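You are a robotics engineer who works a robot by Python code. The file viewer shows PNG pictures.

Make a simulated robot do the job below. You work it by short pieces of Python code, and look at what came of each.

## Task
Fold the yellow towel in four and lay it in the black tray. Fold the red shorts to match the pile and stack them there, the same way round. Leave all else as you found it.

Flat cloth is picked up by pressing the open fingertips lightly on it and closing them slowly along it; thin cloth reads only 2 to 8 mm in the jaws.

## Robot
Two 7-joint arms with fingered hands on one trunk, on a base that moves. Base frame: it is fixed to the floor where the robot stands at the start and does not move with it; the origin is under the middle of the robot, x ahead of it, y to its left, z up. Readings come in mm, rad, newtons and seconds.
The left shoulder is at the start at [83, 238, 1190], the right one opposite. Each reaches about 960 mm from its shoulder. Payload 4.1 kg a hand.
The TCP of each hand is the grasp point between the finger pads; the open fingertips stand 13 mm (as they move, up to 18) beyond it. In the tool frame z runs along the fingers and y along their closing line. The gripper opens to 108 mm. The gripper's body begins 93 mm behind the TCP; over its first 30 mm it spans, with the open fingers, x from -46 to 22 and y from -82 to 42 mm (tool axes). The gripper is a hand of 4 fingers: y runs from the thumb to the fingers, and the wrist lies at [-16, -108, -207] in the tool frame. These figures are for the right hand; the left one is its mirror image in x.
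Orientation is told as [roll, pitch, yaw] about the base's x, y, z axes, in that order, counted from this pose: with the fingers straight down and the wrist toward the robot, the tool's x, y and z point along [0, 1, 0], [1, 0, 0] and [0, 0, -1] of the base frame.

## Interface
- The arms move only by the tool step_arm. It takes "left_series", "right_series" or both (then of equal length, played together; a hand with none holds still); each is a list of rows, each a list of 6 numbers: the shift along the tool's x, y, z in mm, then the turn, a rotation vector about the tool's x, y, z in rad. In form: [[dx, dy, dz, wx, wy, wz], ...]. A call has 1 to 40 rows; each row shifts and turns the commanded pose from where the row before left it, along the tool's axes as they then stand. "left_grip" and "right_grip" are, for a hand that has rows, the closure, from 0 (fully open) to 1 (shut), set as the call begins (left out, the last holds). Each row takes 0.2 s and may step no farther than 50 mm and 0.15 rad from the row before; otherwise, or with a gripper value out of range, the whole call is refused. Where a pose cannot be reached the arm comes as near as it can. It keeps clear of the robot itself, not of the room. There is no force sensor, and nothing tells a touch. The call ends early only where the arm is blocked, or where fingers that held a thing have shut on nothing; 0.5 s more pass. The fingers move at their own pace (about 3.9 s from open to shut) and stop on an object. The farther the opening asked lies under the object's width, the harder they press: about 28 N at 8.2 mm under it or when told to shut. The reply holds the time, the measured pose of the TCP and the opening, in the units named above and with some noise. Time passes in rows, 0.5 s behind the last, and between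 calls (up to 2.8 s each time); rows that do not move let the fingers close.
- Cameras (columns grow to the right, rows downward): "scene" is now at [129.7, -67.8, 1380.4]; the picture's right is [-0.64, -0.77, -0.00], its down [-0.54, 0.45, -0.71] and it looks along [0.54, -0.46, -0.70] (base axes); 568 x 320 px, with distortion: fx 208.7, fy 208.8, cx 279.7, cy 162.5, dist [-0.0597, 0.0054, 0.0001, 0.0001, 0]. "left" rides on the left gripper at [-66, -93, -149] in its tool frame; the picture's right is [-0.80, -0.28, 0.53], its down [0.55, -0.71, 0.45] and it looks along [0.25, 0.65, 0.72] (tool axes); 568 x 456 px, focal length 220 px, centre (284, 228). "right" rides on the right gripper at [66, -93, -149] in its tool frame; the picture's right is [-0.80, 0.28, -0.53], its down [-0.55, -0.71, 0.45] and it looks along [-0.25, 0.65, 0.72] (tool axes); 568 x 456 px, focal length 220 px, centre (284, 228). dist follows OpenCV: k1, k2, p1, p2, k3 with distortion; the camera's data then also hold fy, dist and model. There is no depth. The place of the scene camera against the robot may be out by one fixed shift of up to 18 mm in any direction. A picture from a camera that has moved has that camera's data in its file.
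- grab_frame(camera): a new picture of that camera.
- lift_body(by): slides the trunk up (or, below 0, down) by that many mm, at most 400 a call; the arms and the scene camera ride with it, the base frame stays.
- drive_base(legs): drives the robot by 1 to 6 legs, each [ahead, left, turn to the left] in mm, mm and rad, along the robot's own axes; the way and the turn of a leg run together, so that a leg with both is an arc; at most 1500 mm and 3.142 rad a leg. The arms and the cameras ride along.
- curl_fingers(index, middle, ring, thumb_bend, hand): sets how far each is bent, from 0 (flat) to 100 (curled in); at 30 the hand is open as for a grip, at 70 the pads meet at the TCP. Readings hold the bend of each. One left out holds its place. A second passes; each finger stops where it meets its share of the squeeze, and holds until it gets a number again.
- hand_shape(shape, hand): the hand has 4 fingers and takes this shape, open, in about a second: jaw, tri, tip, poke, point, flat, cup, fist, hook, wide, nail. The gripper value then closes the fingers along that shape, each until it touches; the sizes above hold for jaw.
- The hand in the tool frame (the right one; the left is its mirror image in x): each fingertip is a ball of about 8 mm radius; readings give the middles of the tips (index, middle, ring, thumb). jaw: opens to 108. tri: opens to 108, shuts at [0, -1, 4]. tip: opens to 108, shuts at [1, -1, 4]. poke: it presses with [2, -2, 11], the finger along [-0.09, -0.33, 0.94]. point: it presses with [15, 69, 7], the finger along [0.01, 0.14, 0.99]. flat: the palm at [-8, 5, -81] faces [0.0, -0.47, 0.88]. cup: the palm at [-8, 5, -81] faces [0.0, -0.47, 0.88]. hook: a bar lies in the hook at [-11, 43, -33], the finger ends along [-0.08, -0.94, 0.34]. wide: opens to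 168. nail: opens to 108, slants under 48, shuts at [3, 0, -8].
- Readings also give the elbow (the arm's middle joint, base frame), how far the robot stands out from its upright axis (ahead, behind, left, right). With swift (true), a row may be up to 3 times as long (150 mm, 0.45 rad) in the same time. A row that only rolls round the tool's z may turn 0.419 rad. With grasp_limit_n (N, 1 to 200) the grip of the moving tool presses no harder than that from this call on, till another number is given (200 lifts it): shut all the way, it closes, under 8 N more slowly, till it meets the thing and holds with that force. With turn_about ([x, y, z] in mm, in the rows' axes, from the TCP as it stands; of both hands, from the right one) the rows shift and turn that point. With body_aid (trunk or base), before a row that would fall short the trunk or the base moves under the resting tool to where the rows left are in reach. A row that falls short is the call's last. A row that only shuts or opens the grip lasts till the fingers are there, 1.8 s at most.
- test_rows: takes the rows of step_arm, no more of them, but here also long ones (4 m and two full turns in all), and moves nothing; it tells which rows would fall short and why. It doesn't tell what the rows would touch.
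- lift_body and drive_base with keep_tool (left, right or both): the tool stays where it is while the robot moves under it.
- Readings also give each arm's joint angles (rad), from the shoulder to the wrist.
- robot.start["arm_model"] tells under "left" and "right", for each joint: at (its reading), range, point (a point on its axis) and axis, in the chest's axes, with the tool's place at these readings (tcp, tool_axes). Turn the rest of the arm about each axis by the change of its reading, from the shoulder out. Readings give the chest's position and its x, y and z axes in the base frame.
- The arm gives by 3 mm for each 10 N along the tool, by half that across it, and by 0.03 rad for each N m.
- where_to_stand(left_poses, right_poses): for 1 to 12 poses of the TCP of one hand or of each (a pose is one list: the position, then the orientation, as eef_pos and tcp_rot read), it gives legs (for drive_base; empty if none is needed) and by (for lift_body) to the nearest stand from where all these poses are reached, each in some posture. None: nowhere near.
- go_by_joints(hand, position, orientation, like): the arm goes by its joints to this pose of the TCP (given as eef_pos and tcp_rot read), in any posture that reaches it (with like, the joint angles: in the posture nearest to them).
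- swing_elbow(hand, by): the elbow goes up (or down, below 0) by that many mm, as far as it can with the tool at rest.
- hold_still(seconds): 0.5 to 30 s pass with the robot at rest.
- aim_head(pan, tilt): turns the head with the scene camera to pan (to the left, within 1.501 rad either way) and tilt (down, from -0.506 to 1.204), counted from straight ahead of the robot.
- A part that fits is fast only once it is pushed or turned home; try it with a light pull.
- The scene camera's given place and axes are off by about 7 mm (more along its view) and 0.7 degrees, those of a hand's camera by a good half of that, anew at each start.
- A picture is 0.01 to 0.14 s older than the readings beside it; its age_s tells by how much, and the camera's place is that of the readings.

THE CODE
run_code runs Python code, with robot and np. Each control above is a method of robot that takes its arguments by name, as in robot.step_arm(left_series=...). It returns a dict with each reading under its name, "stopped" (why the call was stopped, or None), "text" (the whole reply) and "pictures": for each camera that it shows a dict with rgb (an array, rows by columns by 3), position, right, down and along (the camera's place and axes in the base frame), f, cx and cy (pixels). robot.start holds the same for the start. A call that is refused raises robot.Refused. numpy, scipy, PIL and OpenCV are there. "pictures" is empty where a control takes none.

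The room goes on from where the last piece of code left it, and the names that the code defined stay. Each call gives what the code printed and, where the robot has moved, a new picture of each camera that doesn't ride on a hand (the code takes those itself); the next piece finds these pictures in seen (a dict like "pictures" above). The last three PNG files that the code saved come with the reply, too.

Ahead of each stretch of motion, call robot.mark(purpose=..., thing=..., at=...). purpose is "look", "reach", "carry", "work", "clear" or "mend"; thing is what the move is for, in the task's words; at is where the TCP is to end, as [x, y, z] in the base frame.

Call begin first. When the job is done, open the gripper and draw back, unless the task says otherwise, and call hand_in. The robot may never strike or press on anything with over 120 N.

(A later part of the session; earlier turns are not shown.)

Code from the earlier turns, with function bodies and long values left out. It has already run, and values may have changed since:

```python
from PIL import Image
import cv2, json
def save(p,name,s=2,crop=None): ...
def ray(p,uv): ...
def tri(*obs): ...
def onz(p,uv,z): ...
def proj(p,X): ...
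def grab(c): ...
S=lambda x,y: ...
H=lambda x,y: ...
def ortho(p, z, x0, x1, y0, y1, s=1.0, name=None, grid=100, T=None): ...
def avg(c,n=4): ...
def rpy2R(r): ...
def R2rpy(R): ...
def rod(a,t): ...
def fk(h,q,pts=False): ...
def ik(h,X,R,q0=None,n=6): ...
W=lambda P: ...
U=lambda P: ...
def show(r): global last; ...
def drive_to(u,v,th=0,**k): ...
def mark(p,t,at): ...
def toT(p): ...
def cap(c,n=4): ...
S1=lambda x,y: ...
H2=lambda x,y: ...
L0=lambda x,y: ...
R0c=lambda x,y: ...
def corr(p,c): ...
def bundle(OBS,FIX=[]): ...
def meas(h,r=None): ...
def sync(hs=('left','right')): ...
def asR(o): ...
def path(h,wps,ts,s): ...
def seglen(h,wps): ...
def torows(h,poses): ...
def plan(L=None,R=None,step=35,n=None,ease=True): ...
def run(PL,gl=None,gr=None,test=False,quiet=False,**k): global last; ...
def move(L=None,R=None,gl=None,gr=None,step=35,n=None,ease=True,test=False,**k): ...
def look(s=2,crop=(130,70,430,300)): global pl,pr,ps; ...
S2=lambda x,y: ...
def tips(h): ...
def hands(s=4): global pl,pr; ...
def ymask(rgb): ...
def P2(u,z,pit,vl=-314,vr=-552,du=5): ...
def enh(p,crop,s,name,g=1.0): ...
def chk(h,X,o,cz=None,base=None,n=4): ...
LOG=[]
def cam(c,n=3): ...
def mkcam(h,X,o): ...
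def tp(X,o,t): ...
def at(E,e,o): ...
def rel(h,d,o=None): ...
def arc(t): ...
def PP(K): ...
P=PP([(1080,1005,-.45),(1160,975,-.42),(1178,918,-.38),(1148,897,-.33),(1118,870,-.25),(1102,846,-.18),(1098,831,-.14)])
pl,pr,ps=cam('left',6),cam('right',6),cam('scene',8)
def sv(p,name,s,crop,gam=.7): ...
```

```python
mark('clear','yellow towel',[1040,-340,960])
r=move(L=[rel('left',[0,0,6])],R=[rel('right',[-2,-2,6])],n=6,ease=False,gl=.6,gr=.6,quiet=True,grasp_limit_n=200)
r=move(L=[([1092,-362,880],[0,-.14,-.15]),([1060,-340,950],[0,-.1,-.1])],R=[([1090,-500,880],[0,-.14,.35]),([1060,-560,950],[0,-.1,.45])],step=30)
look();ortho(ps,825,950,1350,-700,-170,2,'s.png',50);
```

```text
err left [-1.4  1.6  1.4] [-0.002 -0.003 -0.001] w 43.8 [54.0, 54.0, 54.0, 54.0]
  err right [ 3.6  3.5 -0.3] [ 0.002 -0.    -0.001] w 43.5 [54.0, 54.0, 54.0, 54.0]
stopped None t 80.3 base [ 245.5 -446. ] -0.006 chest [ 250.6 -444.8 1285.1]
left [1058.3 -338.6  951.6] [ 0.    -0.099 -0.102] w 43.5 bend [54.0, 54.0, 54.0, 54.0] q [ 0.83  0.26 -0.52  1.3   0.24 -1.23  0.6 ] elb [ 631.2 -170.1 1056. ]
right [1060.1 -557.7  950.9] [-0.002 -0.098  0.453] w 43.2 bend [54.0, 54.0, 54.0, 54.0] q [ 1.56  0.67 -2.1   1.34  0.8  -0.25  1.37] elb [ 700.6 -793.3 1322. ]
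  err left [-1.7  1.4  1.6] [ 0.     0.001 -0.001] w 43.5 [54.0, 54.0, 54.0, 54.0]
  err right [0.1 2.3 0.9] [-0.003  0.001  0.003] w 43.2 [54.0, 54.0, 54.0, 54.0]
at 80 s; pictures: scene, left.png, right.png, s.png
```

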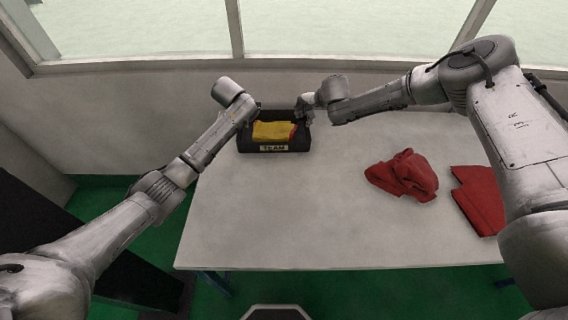

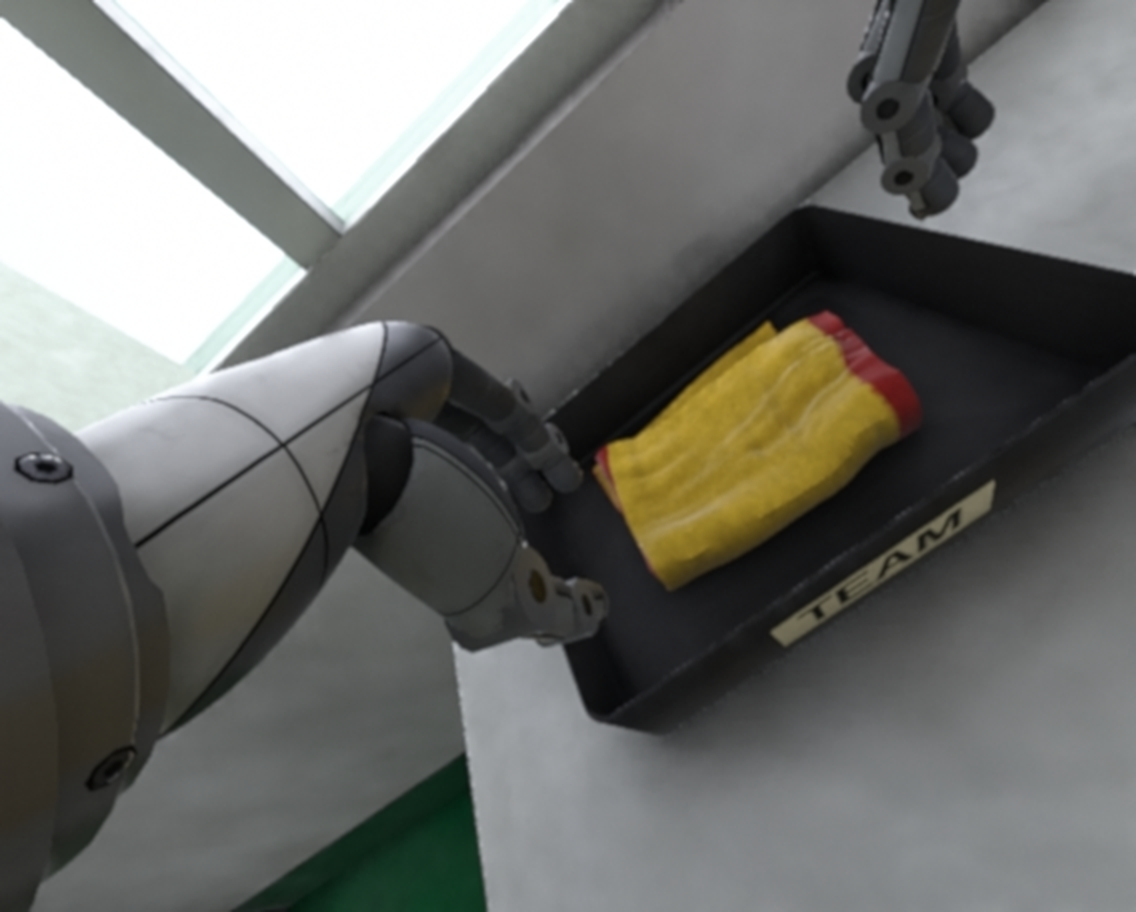

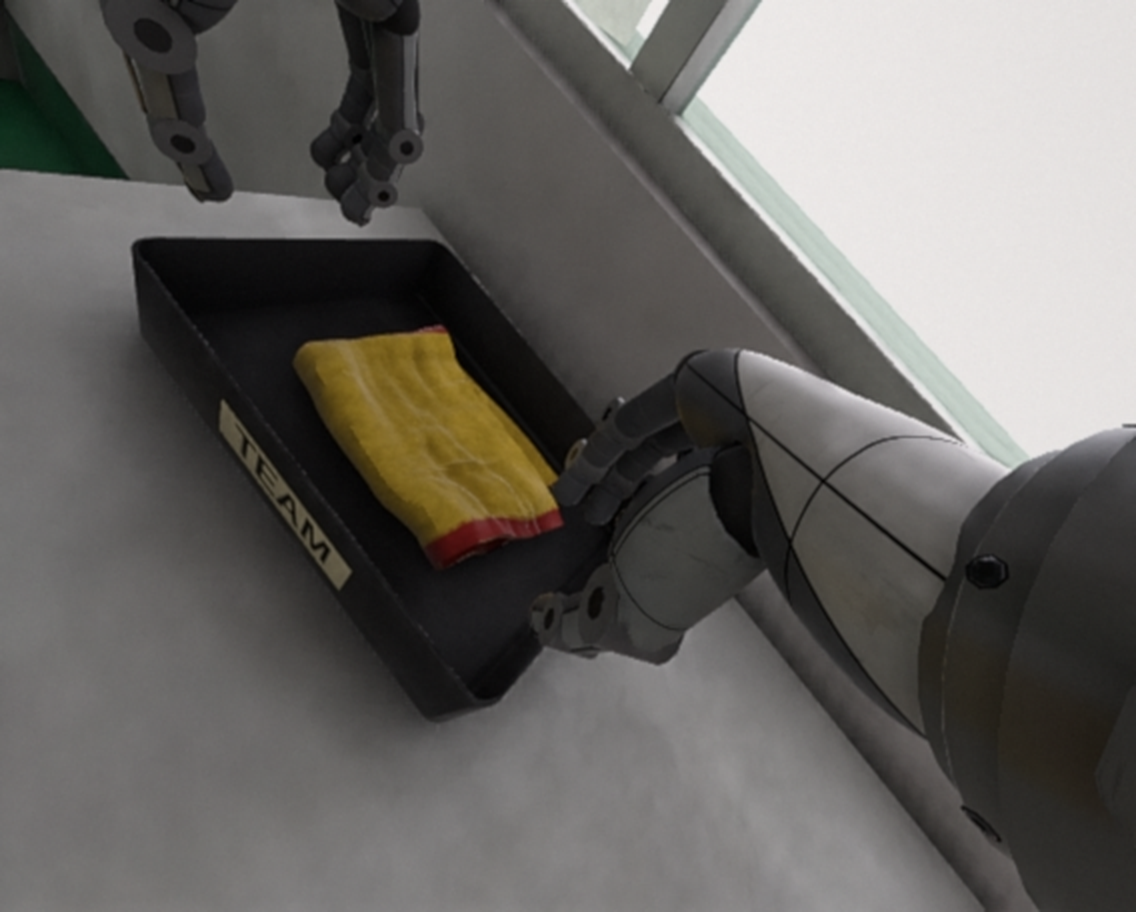

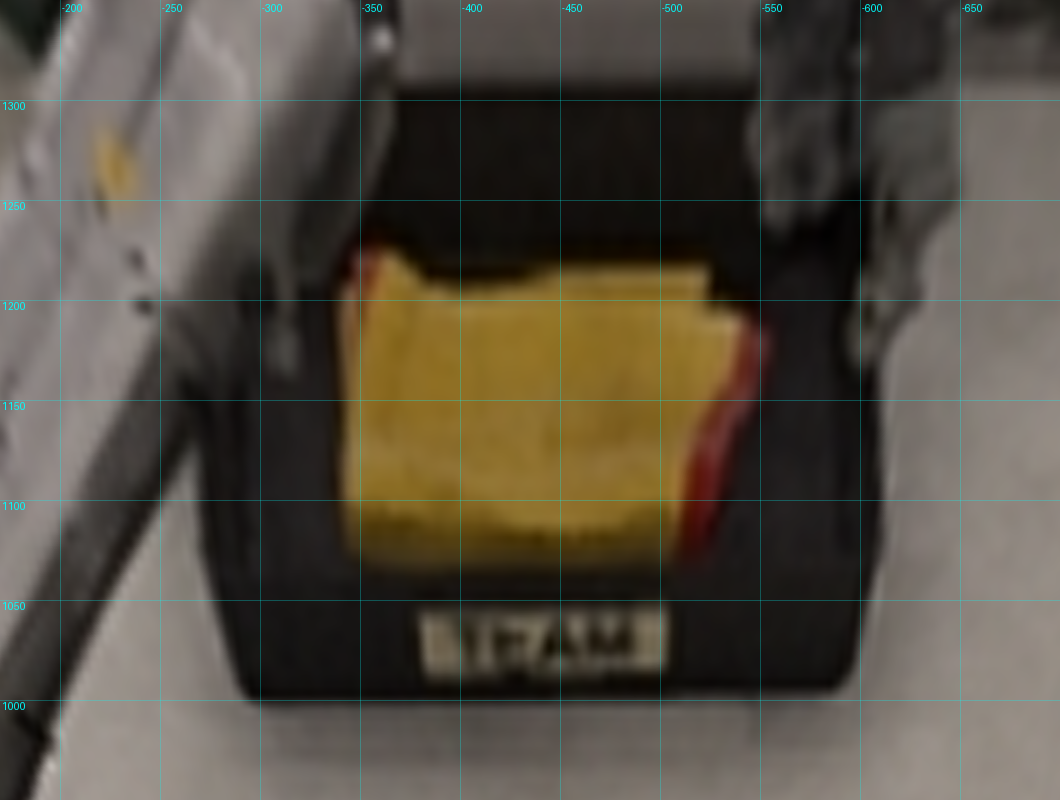

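```python
pl,pr,ps=cam('left',8),cam('right',8),cam('scene',8)
sv(pr,'right.png',10,(195,215,295,300),.55);sv(pl,'left.png',6,(285,145,475,305),.7)
print('top far-right corner',tri((pl,H2(826,311)),(pr,H2(564,524))))
print('crease right end',tri((pl,H2(921,420)),(pr,H2(440,570))))
print('far-left top',tri((pl,H2(600,449)),(pr,H2(441,325))))
print('near-left',tri((pl,H2(668,588)),(pr,H2(294,358))))
```

```text
top far-right corner (array([1186.8, -553.3,  821.4]), [0.6, 0.6])
crease right end (array([1078.5, -523.6,  812.1]), [1.0, 1.0])
far-left top (array([1187.7, -357.8,  852.4]), [1.1, 1.1])
near-left (array([1078.6, -342.4,  822.1]), [0.1, 0.1])
at 80 s; pictures: right.png, left.png
```

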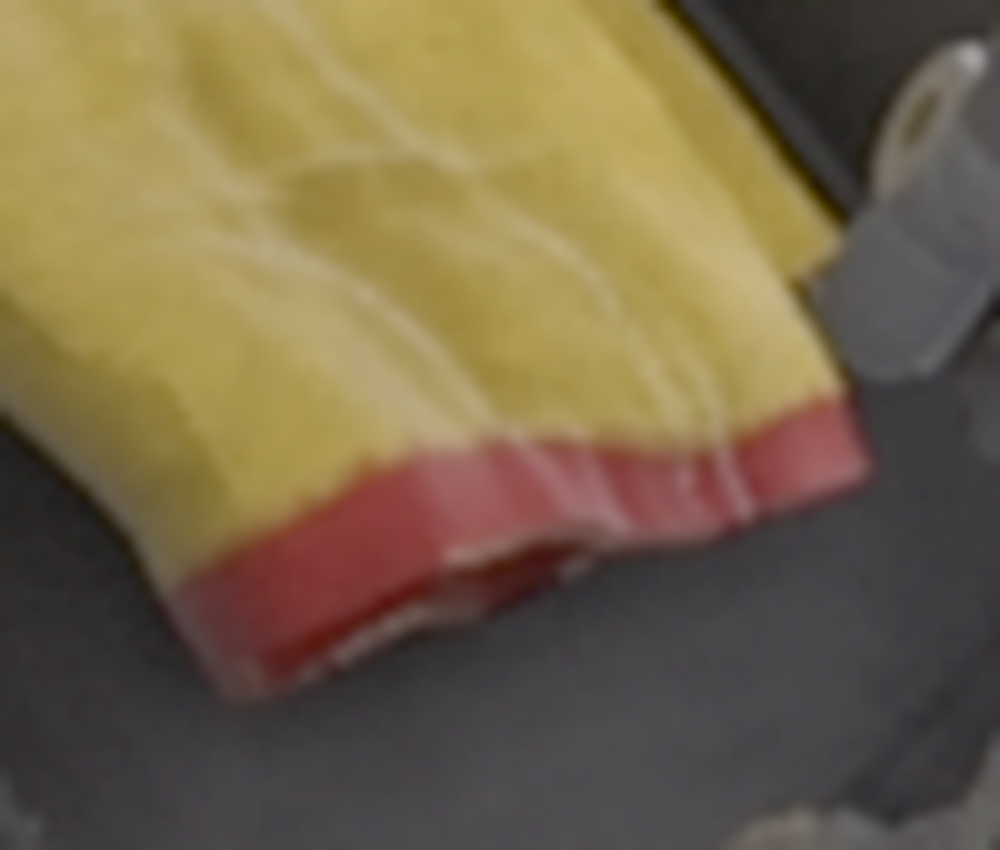

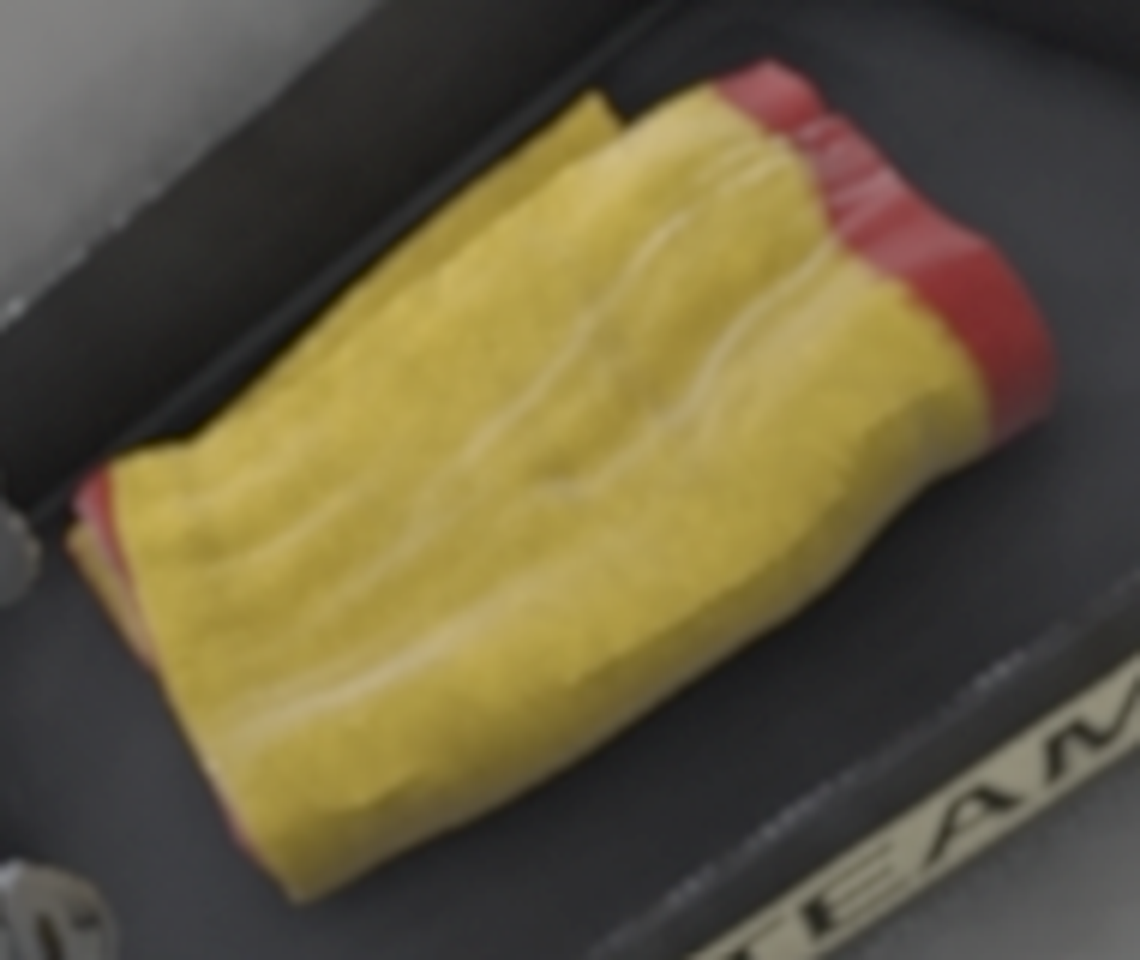

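```python
mark('look','yellow towel',[1065,-645,915])
r=move(L=[([950,-290,985],[0,-.15,-.2])],R=[([1065,-645,915],[0,-.2,.95])],step=35)
pl,pr,ps=cam('left',8),cam('right',8),cam('scene',8)
save(pr,'right.png',2)
def zoom(p,X,name,half=50,s=10,gam=.6):
    u,v=proj(p,np.array(X,float));c=(int(u-half),int(v-half),int(u+half),int(v+half));sv(p,name,s,c,gam);print(name,c);return lambda x,y:(c[0]+x/s,c[1]+y/s)
fz=zoom(pr,[1135,-520,815],'z.png')
```

```text
stopped None t 82.8 base [ 245.5 -446. ] -0.006 chest [ 250.  -444.8 1284.8]
left [ 949.  -288.5  986.6] [-0.002 -0.148 -0.199] w 43.5 bend [54.0, 54.0, 54.0, 54.0] q [ 0.58  0.4  -0.45  1.86  0.29 -1.43  0.53] elb [ 560.8  -93.  1006. ]
right [1064.8 -642.7  915.8] [-0.002 -0.204  0.95 ] w 43.2 bend [54.0, 54.0, 54.0, 54.0] q [ 1.44  0.67 -2.31  0.92  0.66  0.56  1.19] elb [ 692.5 -812.2 1271. ]
  err left [-1.   1.5  1.6] [-0.002  0.002  0.   ] w 43.5 [54.0, 54.0, 54.0, 54.0]
  err right [-0.2  2.3  0.8] [ 0.002 -0.004  0.   ] w 43.2 [54.0, 54.0, 54.0, 54.0]
z.png (207, 181, 307, 281)
at 83 s; pictures: scene, right.png, z.png
```

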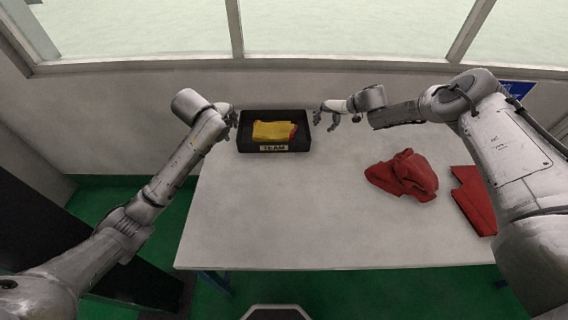

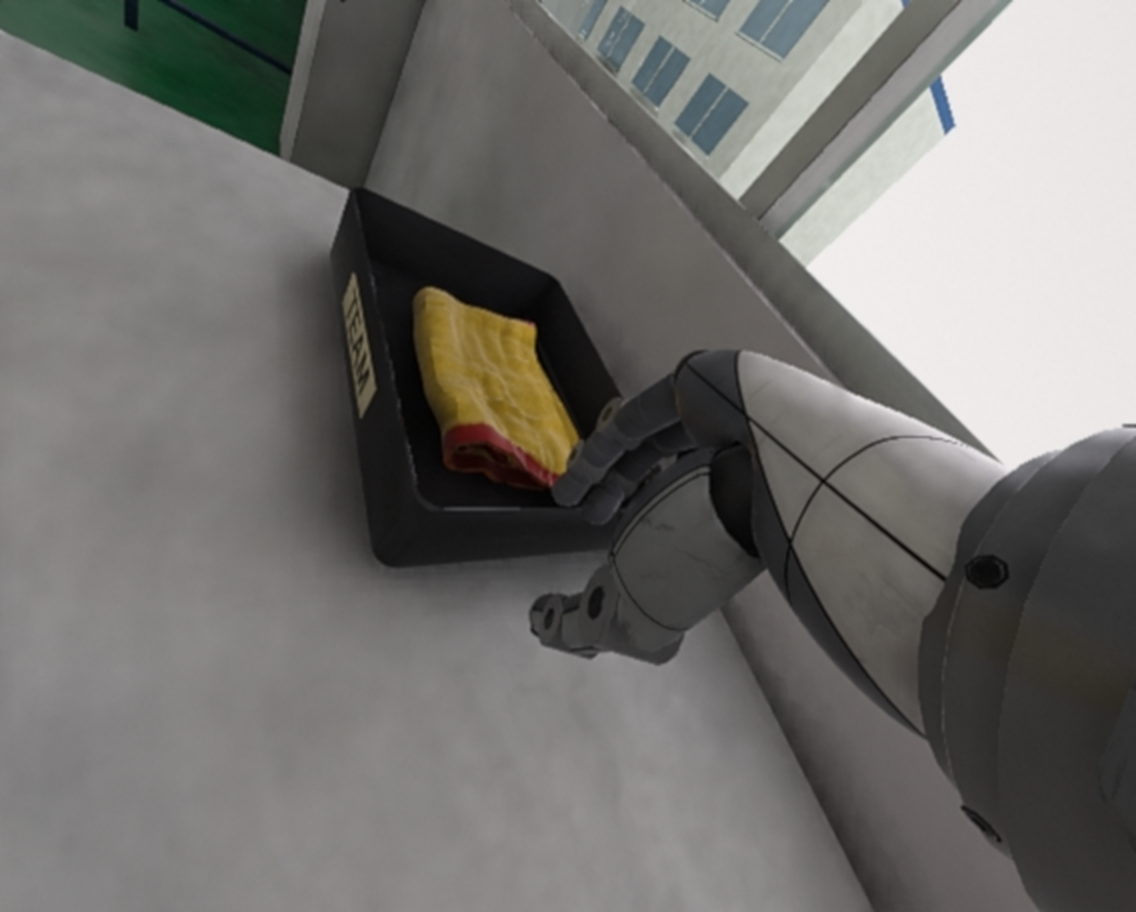

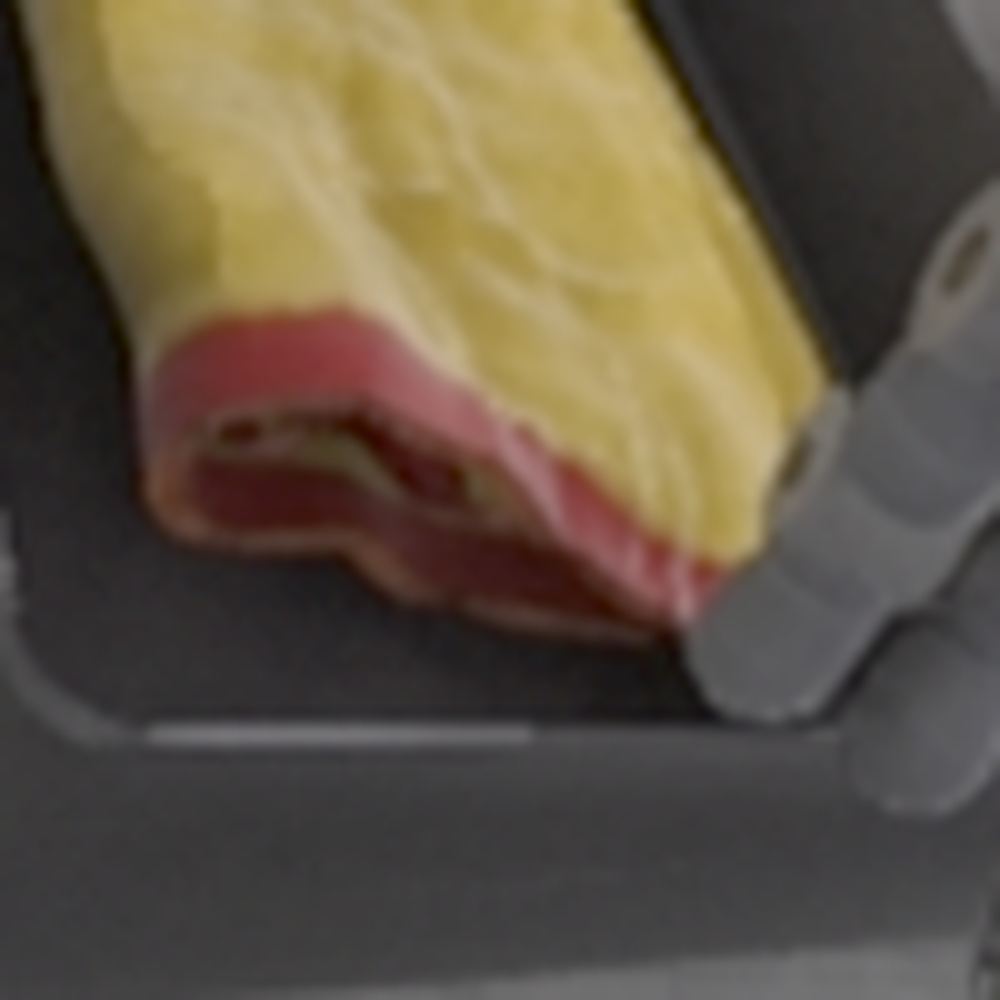

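```python
prev={c:[q for cc,t,q in LOG if cc==c and 79<t<81][-1] for c in ['left','right','scene']}
print('hump right end',tri((pr,fz(352,402)),(prev['right'],(195+455/10,215+555/10)),(prev['left'],(285+995/6,145+245/6))))
print('hump right end hem inner',tri((pr,fz(345,308)),(prev['right'],(195+410/10,215+450/10)),(prev['left'],(285+910/6,145+280/6))))
print('far-left',tri((pr,H2(535,322)),(prev['left'],H2(600,449)),(prev['right'],H2(441,325))))
print('layer3 corner',tri((prev['left'],H2(769,321)),(prev['right'],(195+845/10,215+235/10))))
print('bottom hem',[onz(pr,fz(*q),809) for q in [(150,500),(400,600),(660,635)]])
save(pl,'left.png',2);zoom(pl,[1135,-430,815],'z.png',75,7);
```

```text
hump right end (array([1093.1, -526.4,  843.9]), [2.7, 2.2, 0.6])
hump right end hem inner (array([1095.3, -511.3,  846.8]), [3.4, 2.3, 1.1])
far-left (array([1192.7, -356.3,  848.2]), [1.2, 1.1, 2.2])
layer3 corner (array([1203.1, -519.1,  834.8]), [0.1, 0.1])
bottom hem [array([1076.2, -521.3,  809. ]), array([1114.5, -536.2,  809. ]), array([1164.4, -539.9,  809. ])]
z.png (277, 121, 427, 271)
at 83 s; pictures: left.png, z.png
```

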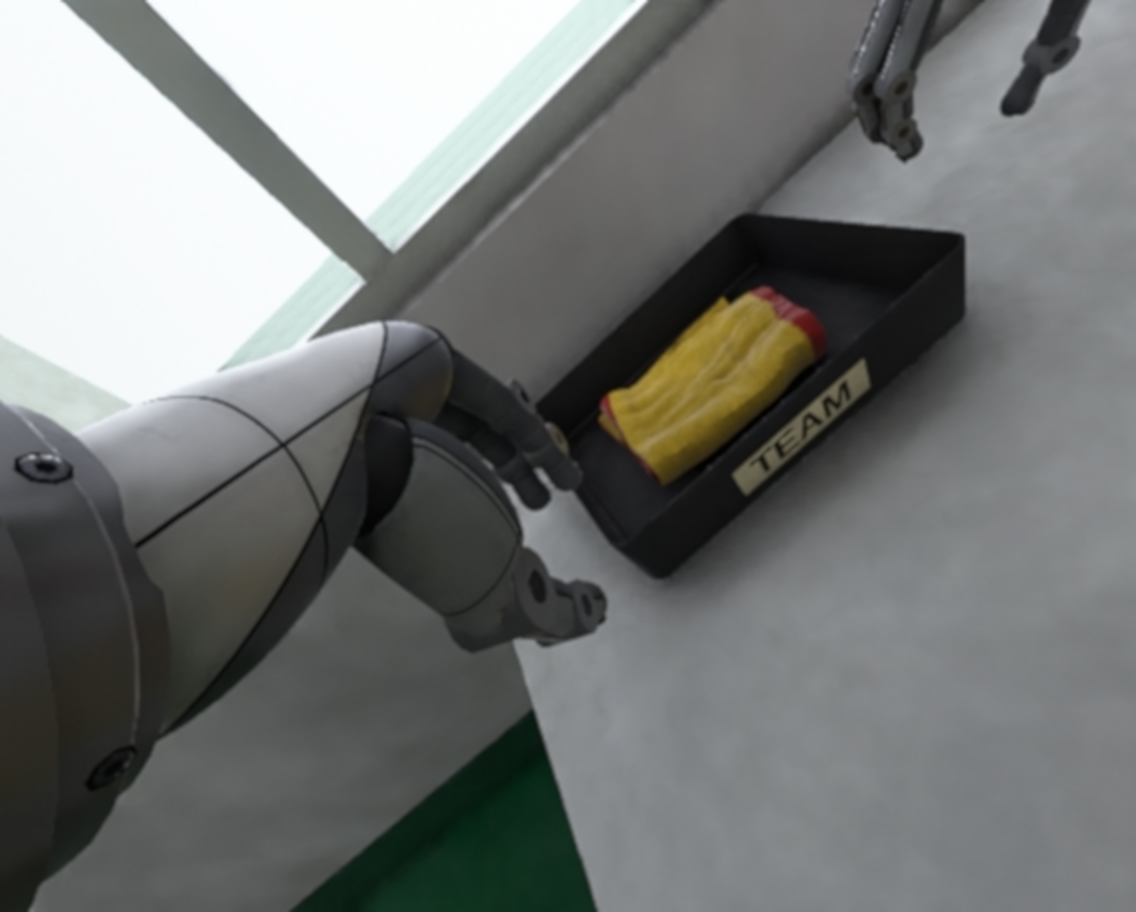

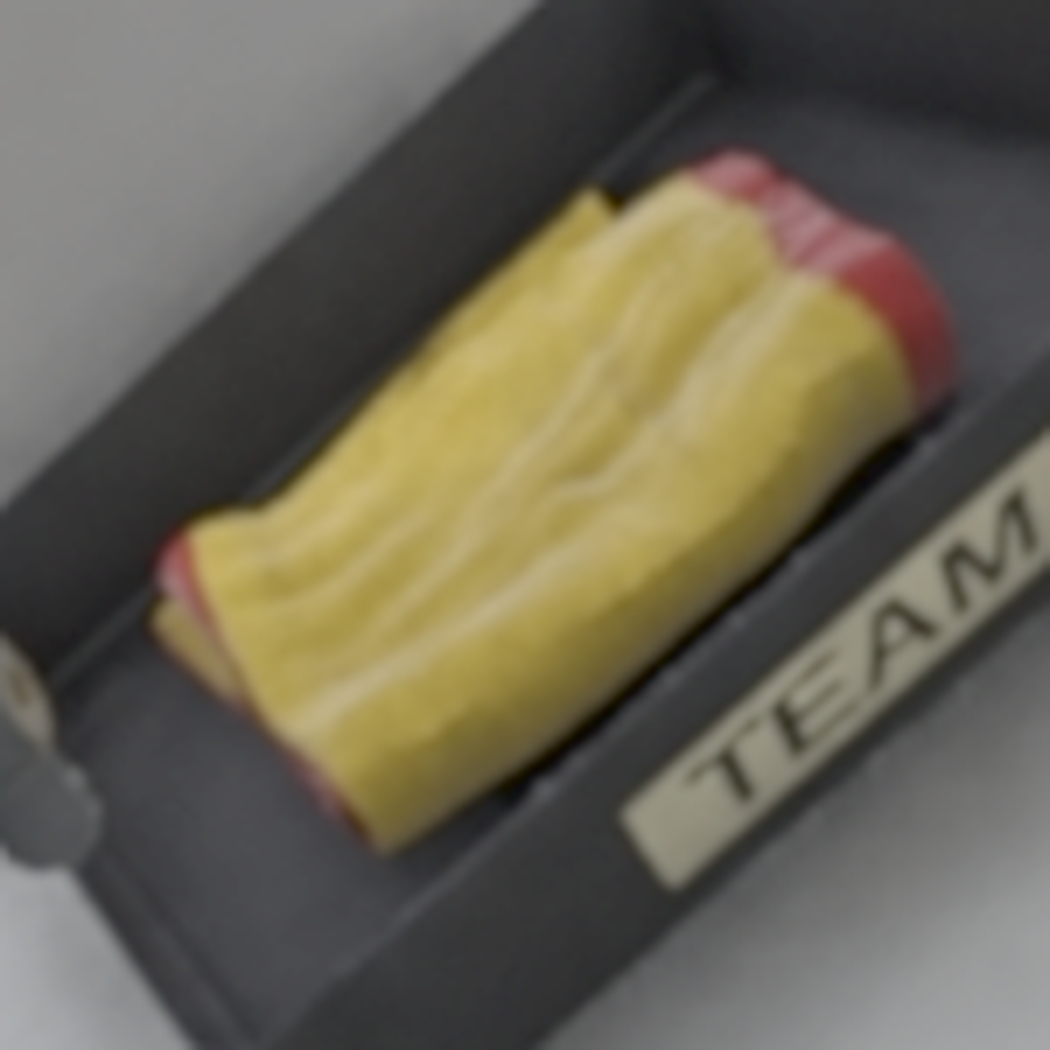

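```python
mark('reach','red shorts',[800,-1150,1020])
r=move(L=[([830,-290,1000],[0,0,-.4])],R=[([790,-760,1020],[0,.1,.25])],step=42,gl=.2,gr=.2)
r=drive_to(245,-880);sync()
look(crop=(150,70,480,300));ortho(ps,820,520,1150,-1550,-700,1.6,'s.png',50);
```

```text
stopped None t 85.9 base [ 245.5 -446. ] -0.006 chest [ 248.2 -445.4 1285.7]
left [ 828.7 -288.9 1001.7] [-0.002 -0.002 -0.401] w 83.7 bend [38.0, 39.0, 38.0, 40.0] q [ 0.49  0.49 -0.44  2.21  0.51 -1.69  0.48] elb [ 528.5  -54.2 1000. ]
right [ 790.2 -758.5 1021.2] [0.004 0.098 0.252] w 88.2 bend [38.0, 38.0, 38.0, 37.0] q [ 1.7   1.49 -2.19  2.3   0.7  -0.63  1.35] elb [  500.7 -1006.3  1415. ]
  err left [-1.3  1.1  1.7] [-0.003 -0.001 -0.002] w 83.7 [38.0, 39.0, 38.0, 40.0]
  err right [0.2 1.5 1.2] [ 0.004 -0.001  0.002] w 88.2 [38.0, 38.0, 38.0, 37.0]
stopped None t 89.1 base [ 243.7 -877. ] 0.003 chest [ 250.  -877.  1285.7]
left [ 828.  -711.5 1001.8] [-0.002 -0.002 -0.387] w 83.7 bend [38.0, 39.0, 38.0, 40.0] q [ 0.49  0.49 -0.44  2.21  0.51 -1.69  0.48] elb [ 524. -481. 1000.]
right [  797.1 -1181.3  1020.4] [0.    0.099 0.269] w 88.2 bend [38.0, 38.0, 38.0, 37.0] q [ 1.7   1.48 -2.19  2.3   0.7  -0.64  1.35] elb [  512.2 -1432.4  1415. ]
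at 89 s; pictures: scene, left.png, right.png, s.png
```

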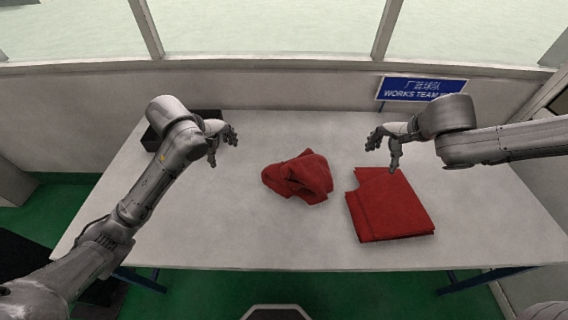

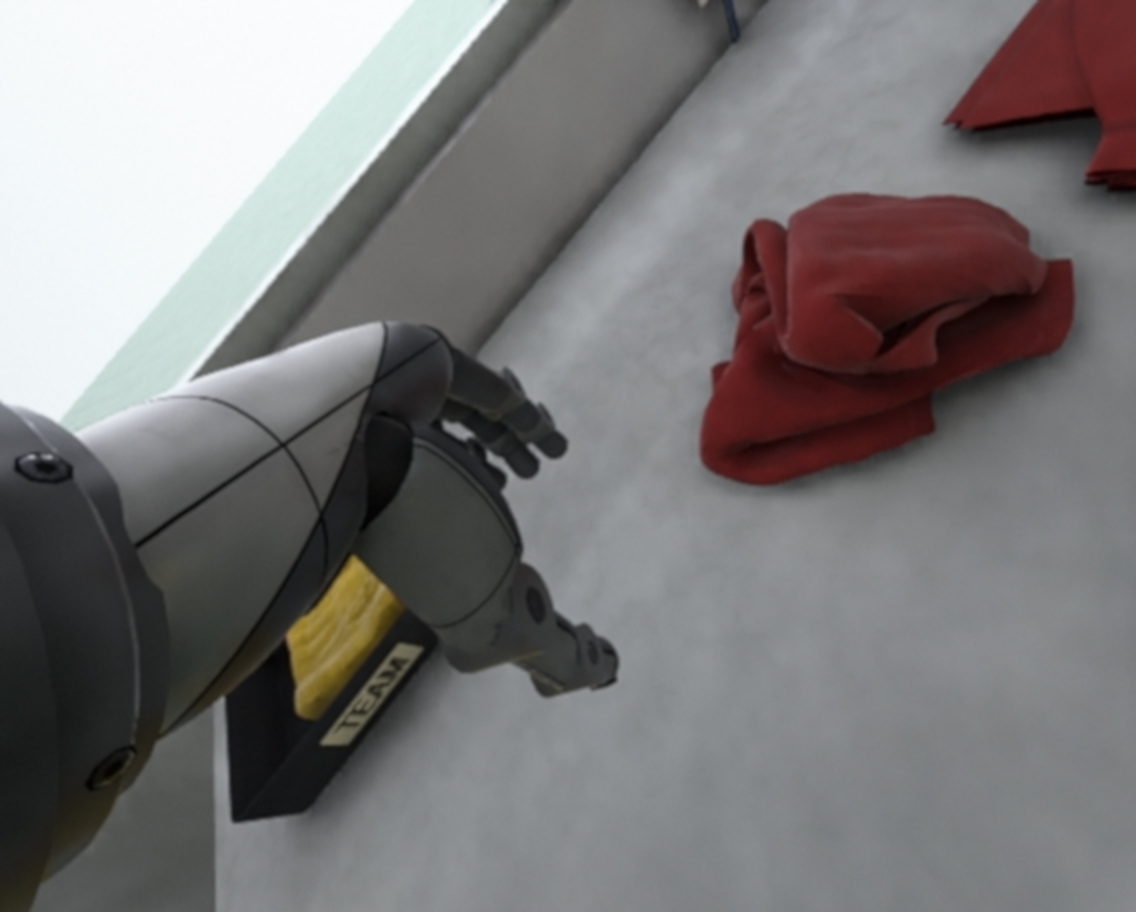

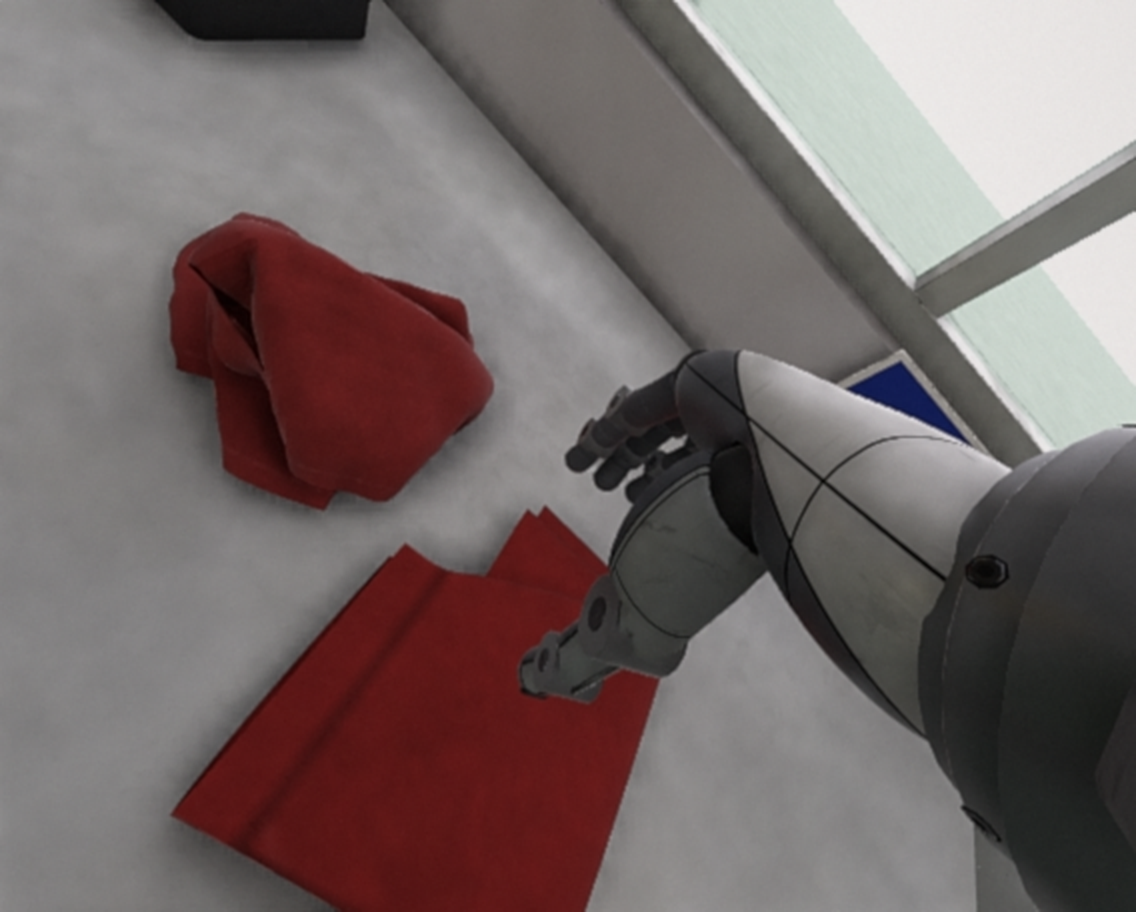

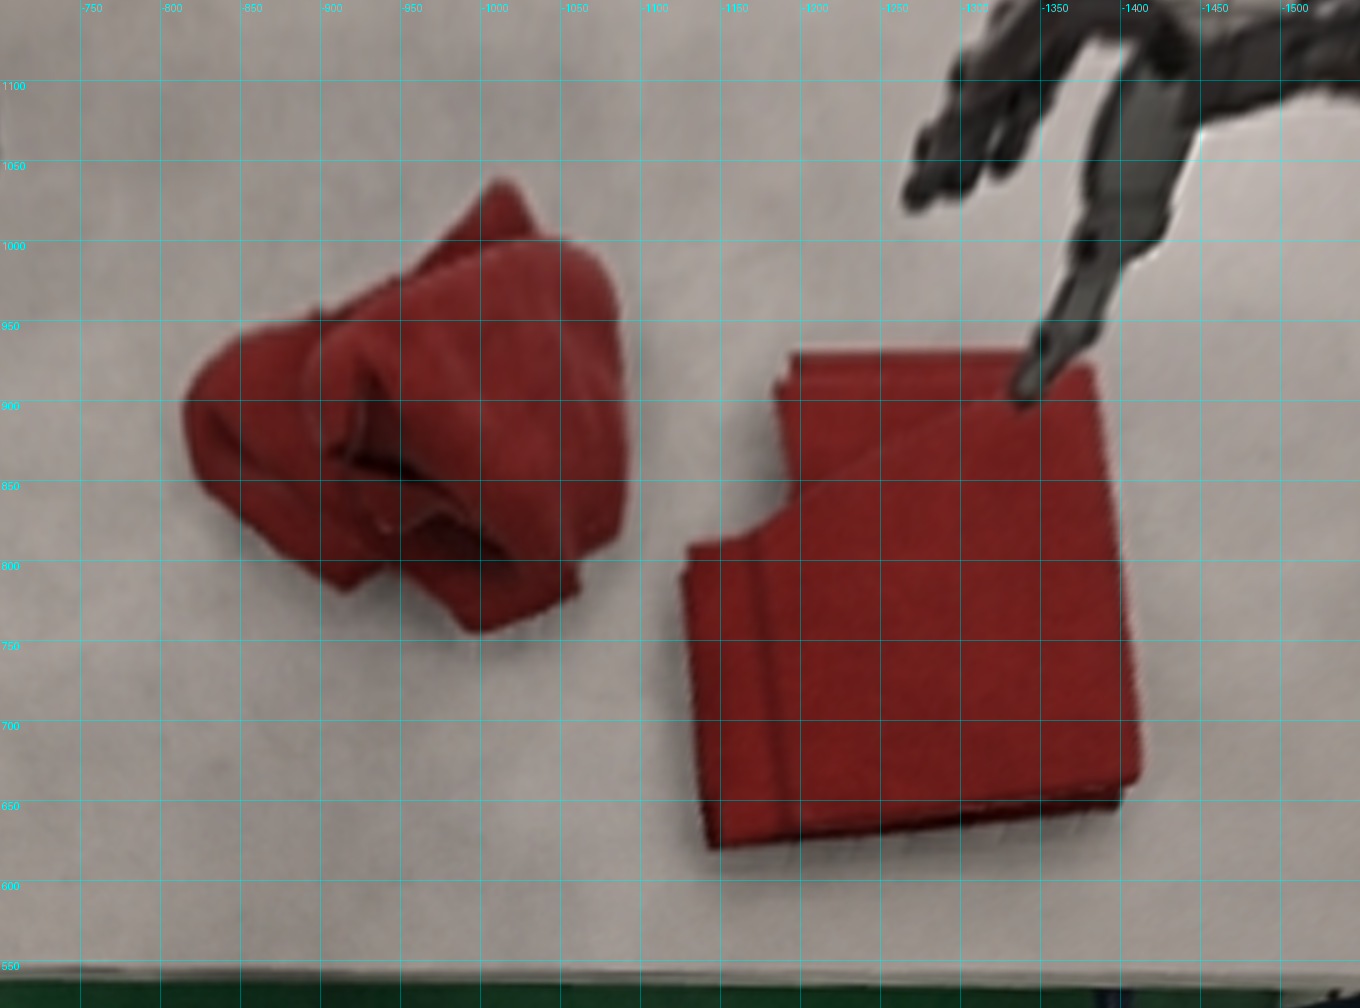

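```python
pl,pr,ps=cam('left',8),cam('right',8),cam('scene',12)
P_L,P_R,P_S=pl,pr,ps
def red(p,lo=20,hi=170,k=1.5,sg=3):
    a=p['rgb'].astype(np.float32);R_=a[...,0]*.7+a[...,1]*.3
    m=(a[...,0]>1.45*a[...,1])
    mf=m.astype(np.float32);bl=cv2.GaussianBlur(R_*mf,(0,0),sg)/(cv2.GaussianBlur(mf,(0,0),sg)+1e-3)
    g=R_+k*(R_-bl)
    lo,hi=np.percentile(g[m],[0.5,99.5]) if m.any() else (0,255)
    g=np.clip((g-lo)/(hi-lo),0,1)*255
    o=a*np.array([.55,.7,.9]);o[m]=np.stack([g,g*.8,g*.65],-1)[m]
    q=dict(p);q['rgb']=o.astype(np.uint8);return q
ortho(red(pr),822,590,960,-1450,-1090,3,'right.png',50);ortho(red(ps),822,590,960,-1450,-1090,3,'s.png',50)
sv(pl,'left.png',10,(460,0,568,105),.7)
```

```text
at 89 s; pictures: right.png, s.png, left.png
```

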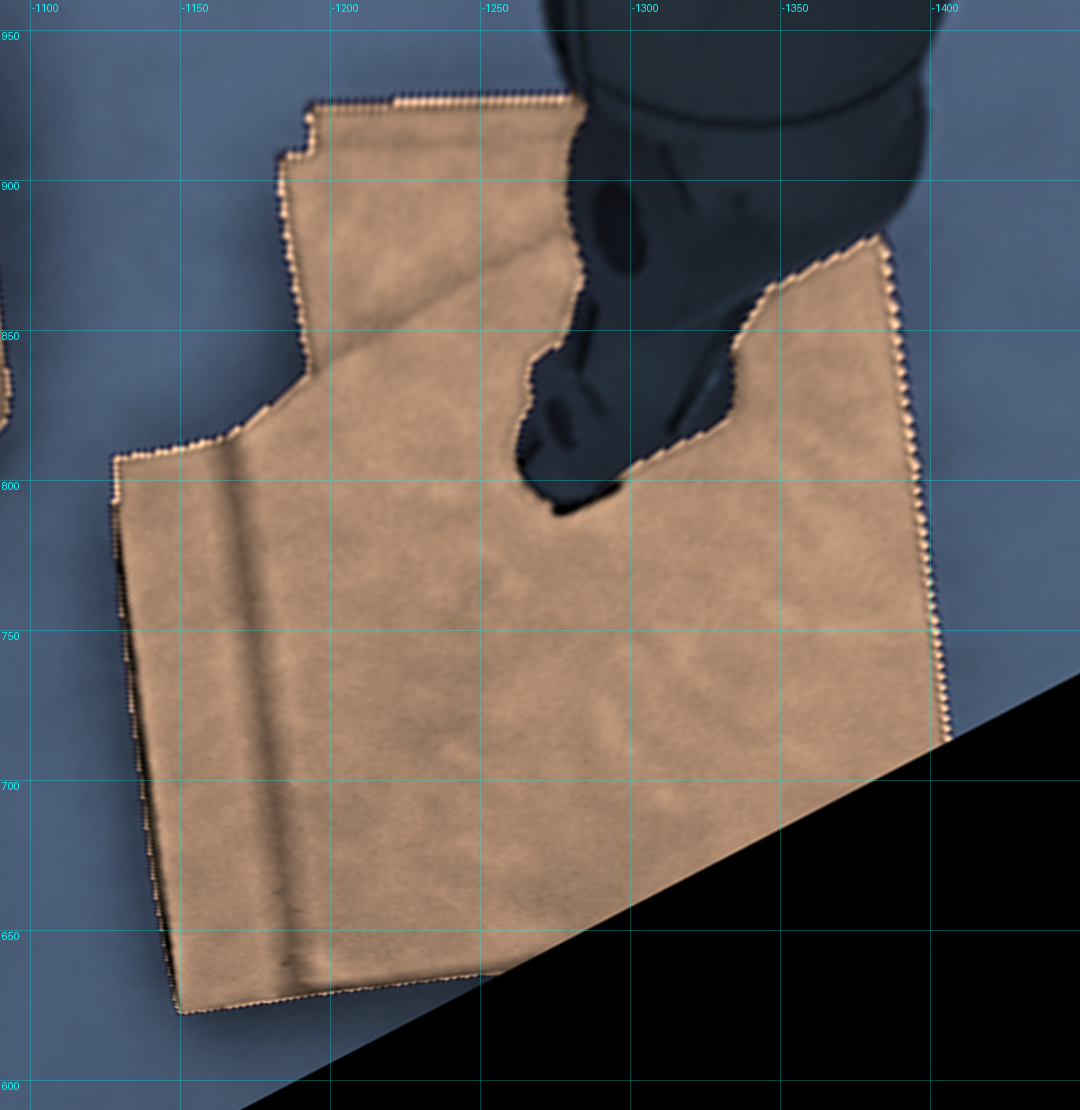

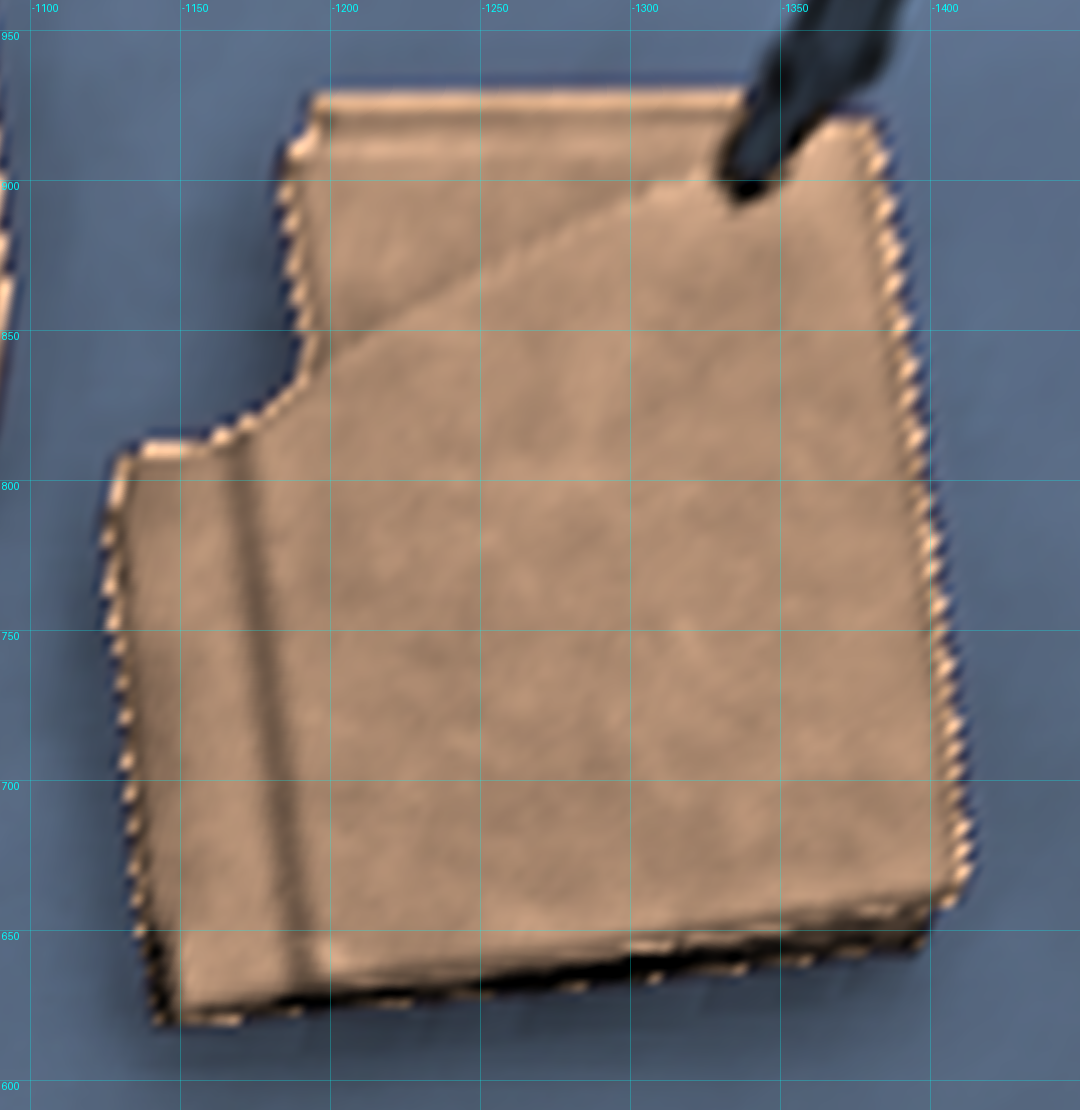

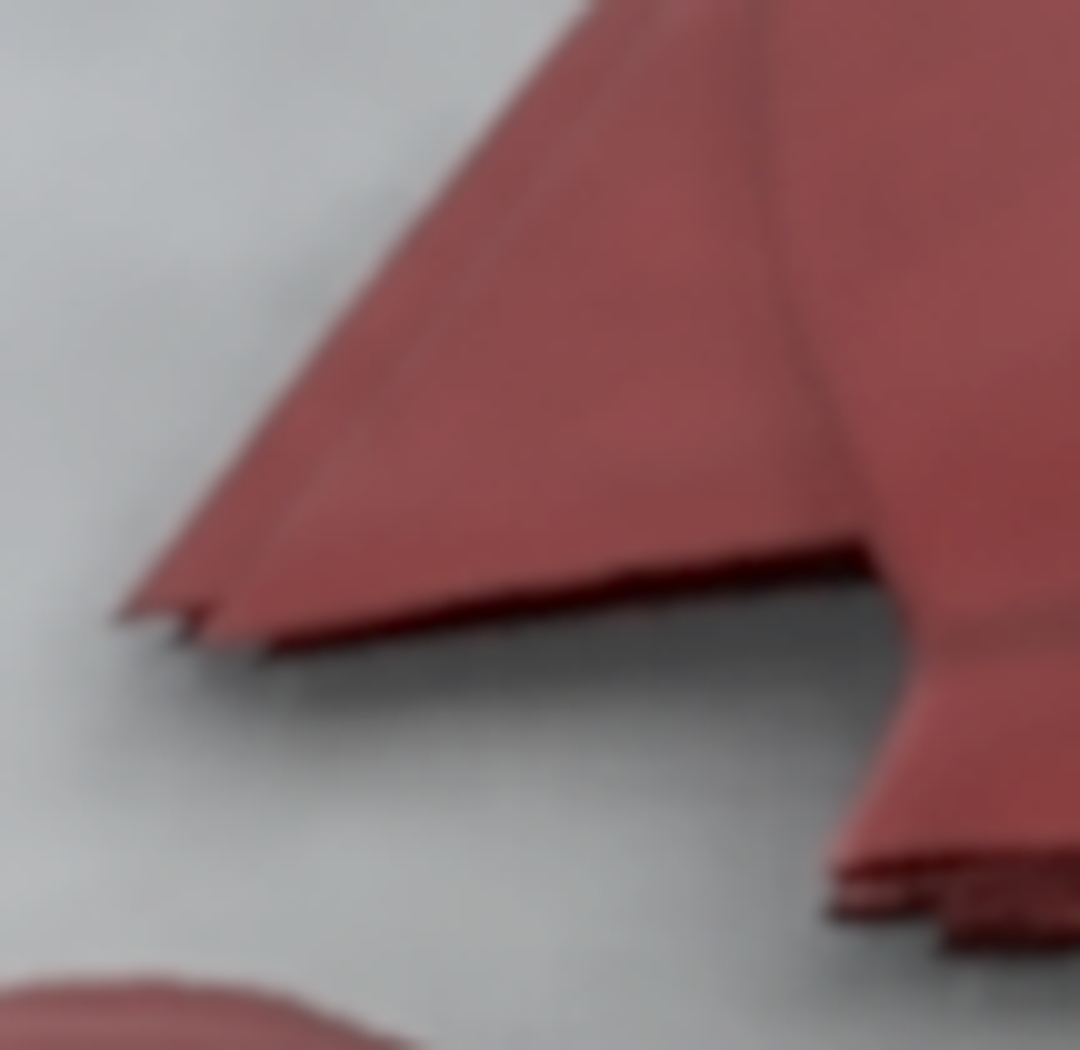

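```python
def big(p,name,s,crop,k=1.0,gam=.75):
    im=np.array(Image.fromarray(p['rgb']).crop(crop).resize((int((crop[2]-crop[0])*s),int((crop[3]-crop[1])*s)),Image.BICUBIC)).astype(np.float32)
    g=im[...,0]*.6+im[...,1]*.4;m=im[...,0]>1.4*im[...,1]+3
    mf=m.astype(np.float32);bl=cv2.GaussianBlur(g*mf,(0,0),3*s)/(cv2.GaussianBlur(mf,(0,0),3*s)+1e-3);g=g+k*(g-bl)
    m2=cv2.erode(m.astype(np.uint8),np.ones((int(2*s)+1,)*2,np.uint8))>0
    hi=np.percentile(g[m2],99.7) if m2.any() else 255
    g=np.clip(g/hi,0,1)*255;o=im*np.array([.6,.75,.95]);a=cv2.GaussianBlur(mf,(0,0),s/3)[...,None]
    o=o*(1-a)+a*np.stack([g,g*.72,g*.6],-1)
    Image.fromarray(o.astype(np.uint8)).save(name)
    return lambda x,y:(p,(crop[0]+x/s,crop[1]+y/s))
fl=big(pl,'left.png',6,(340,85,550,255));fr=big(pr,'right.png',6,(75,95,260,265));fs=big(ps,'s.png',12,(250,138,345,215))
```

```text
at 89 s; pictures: left.png, right.png, s.png
```

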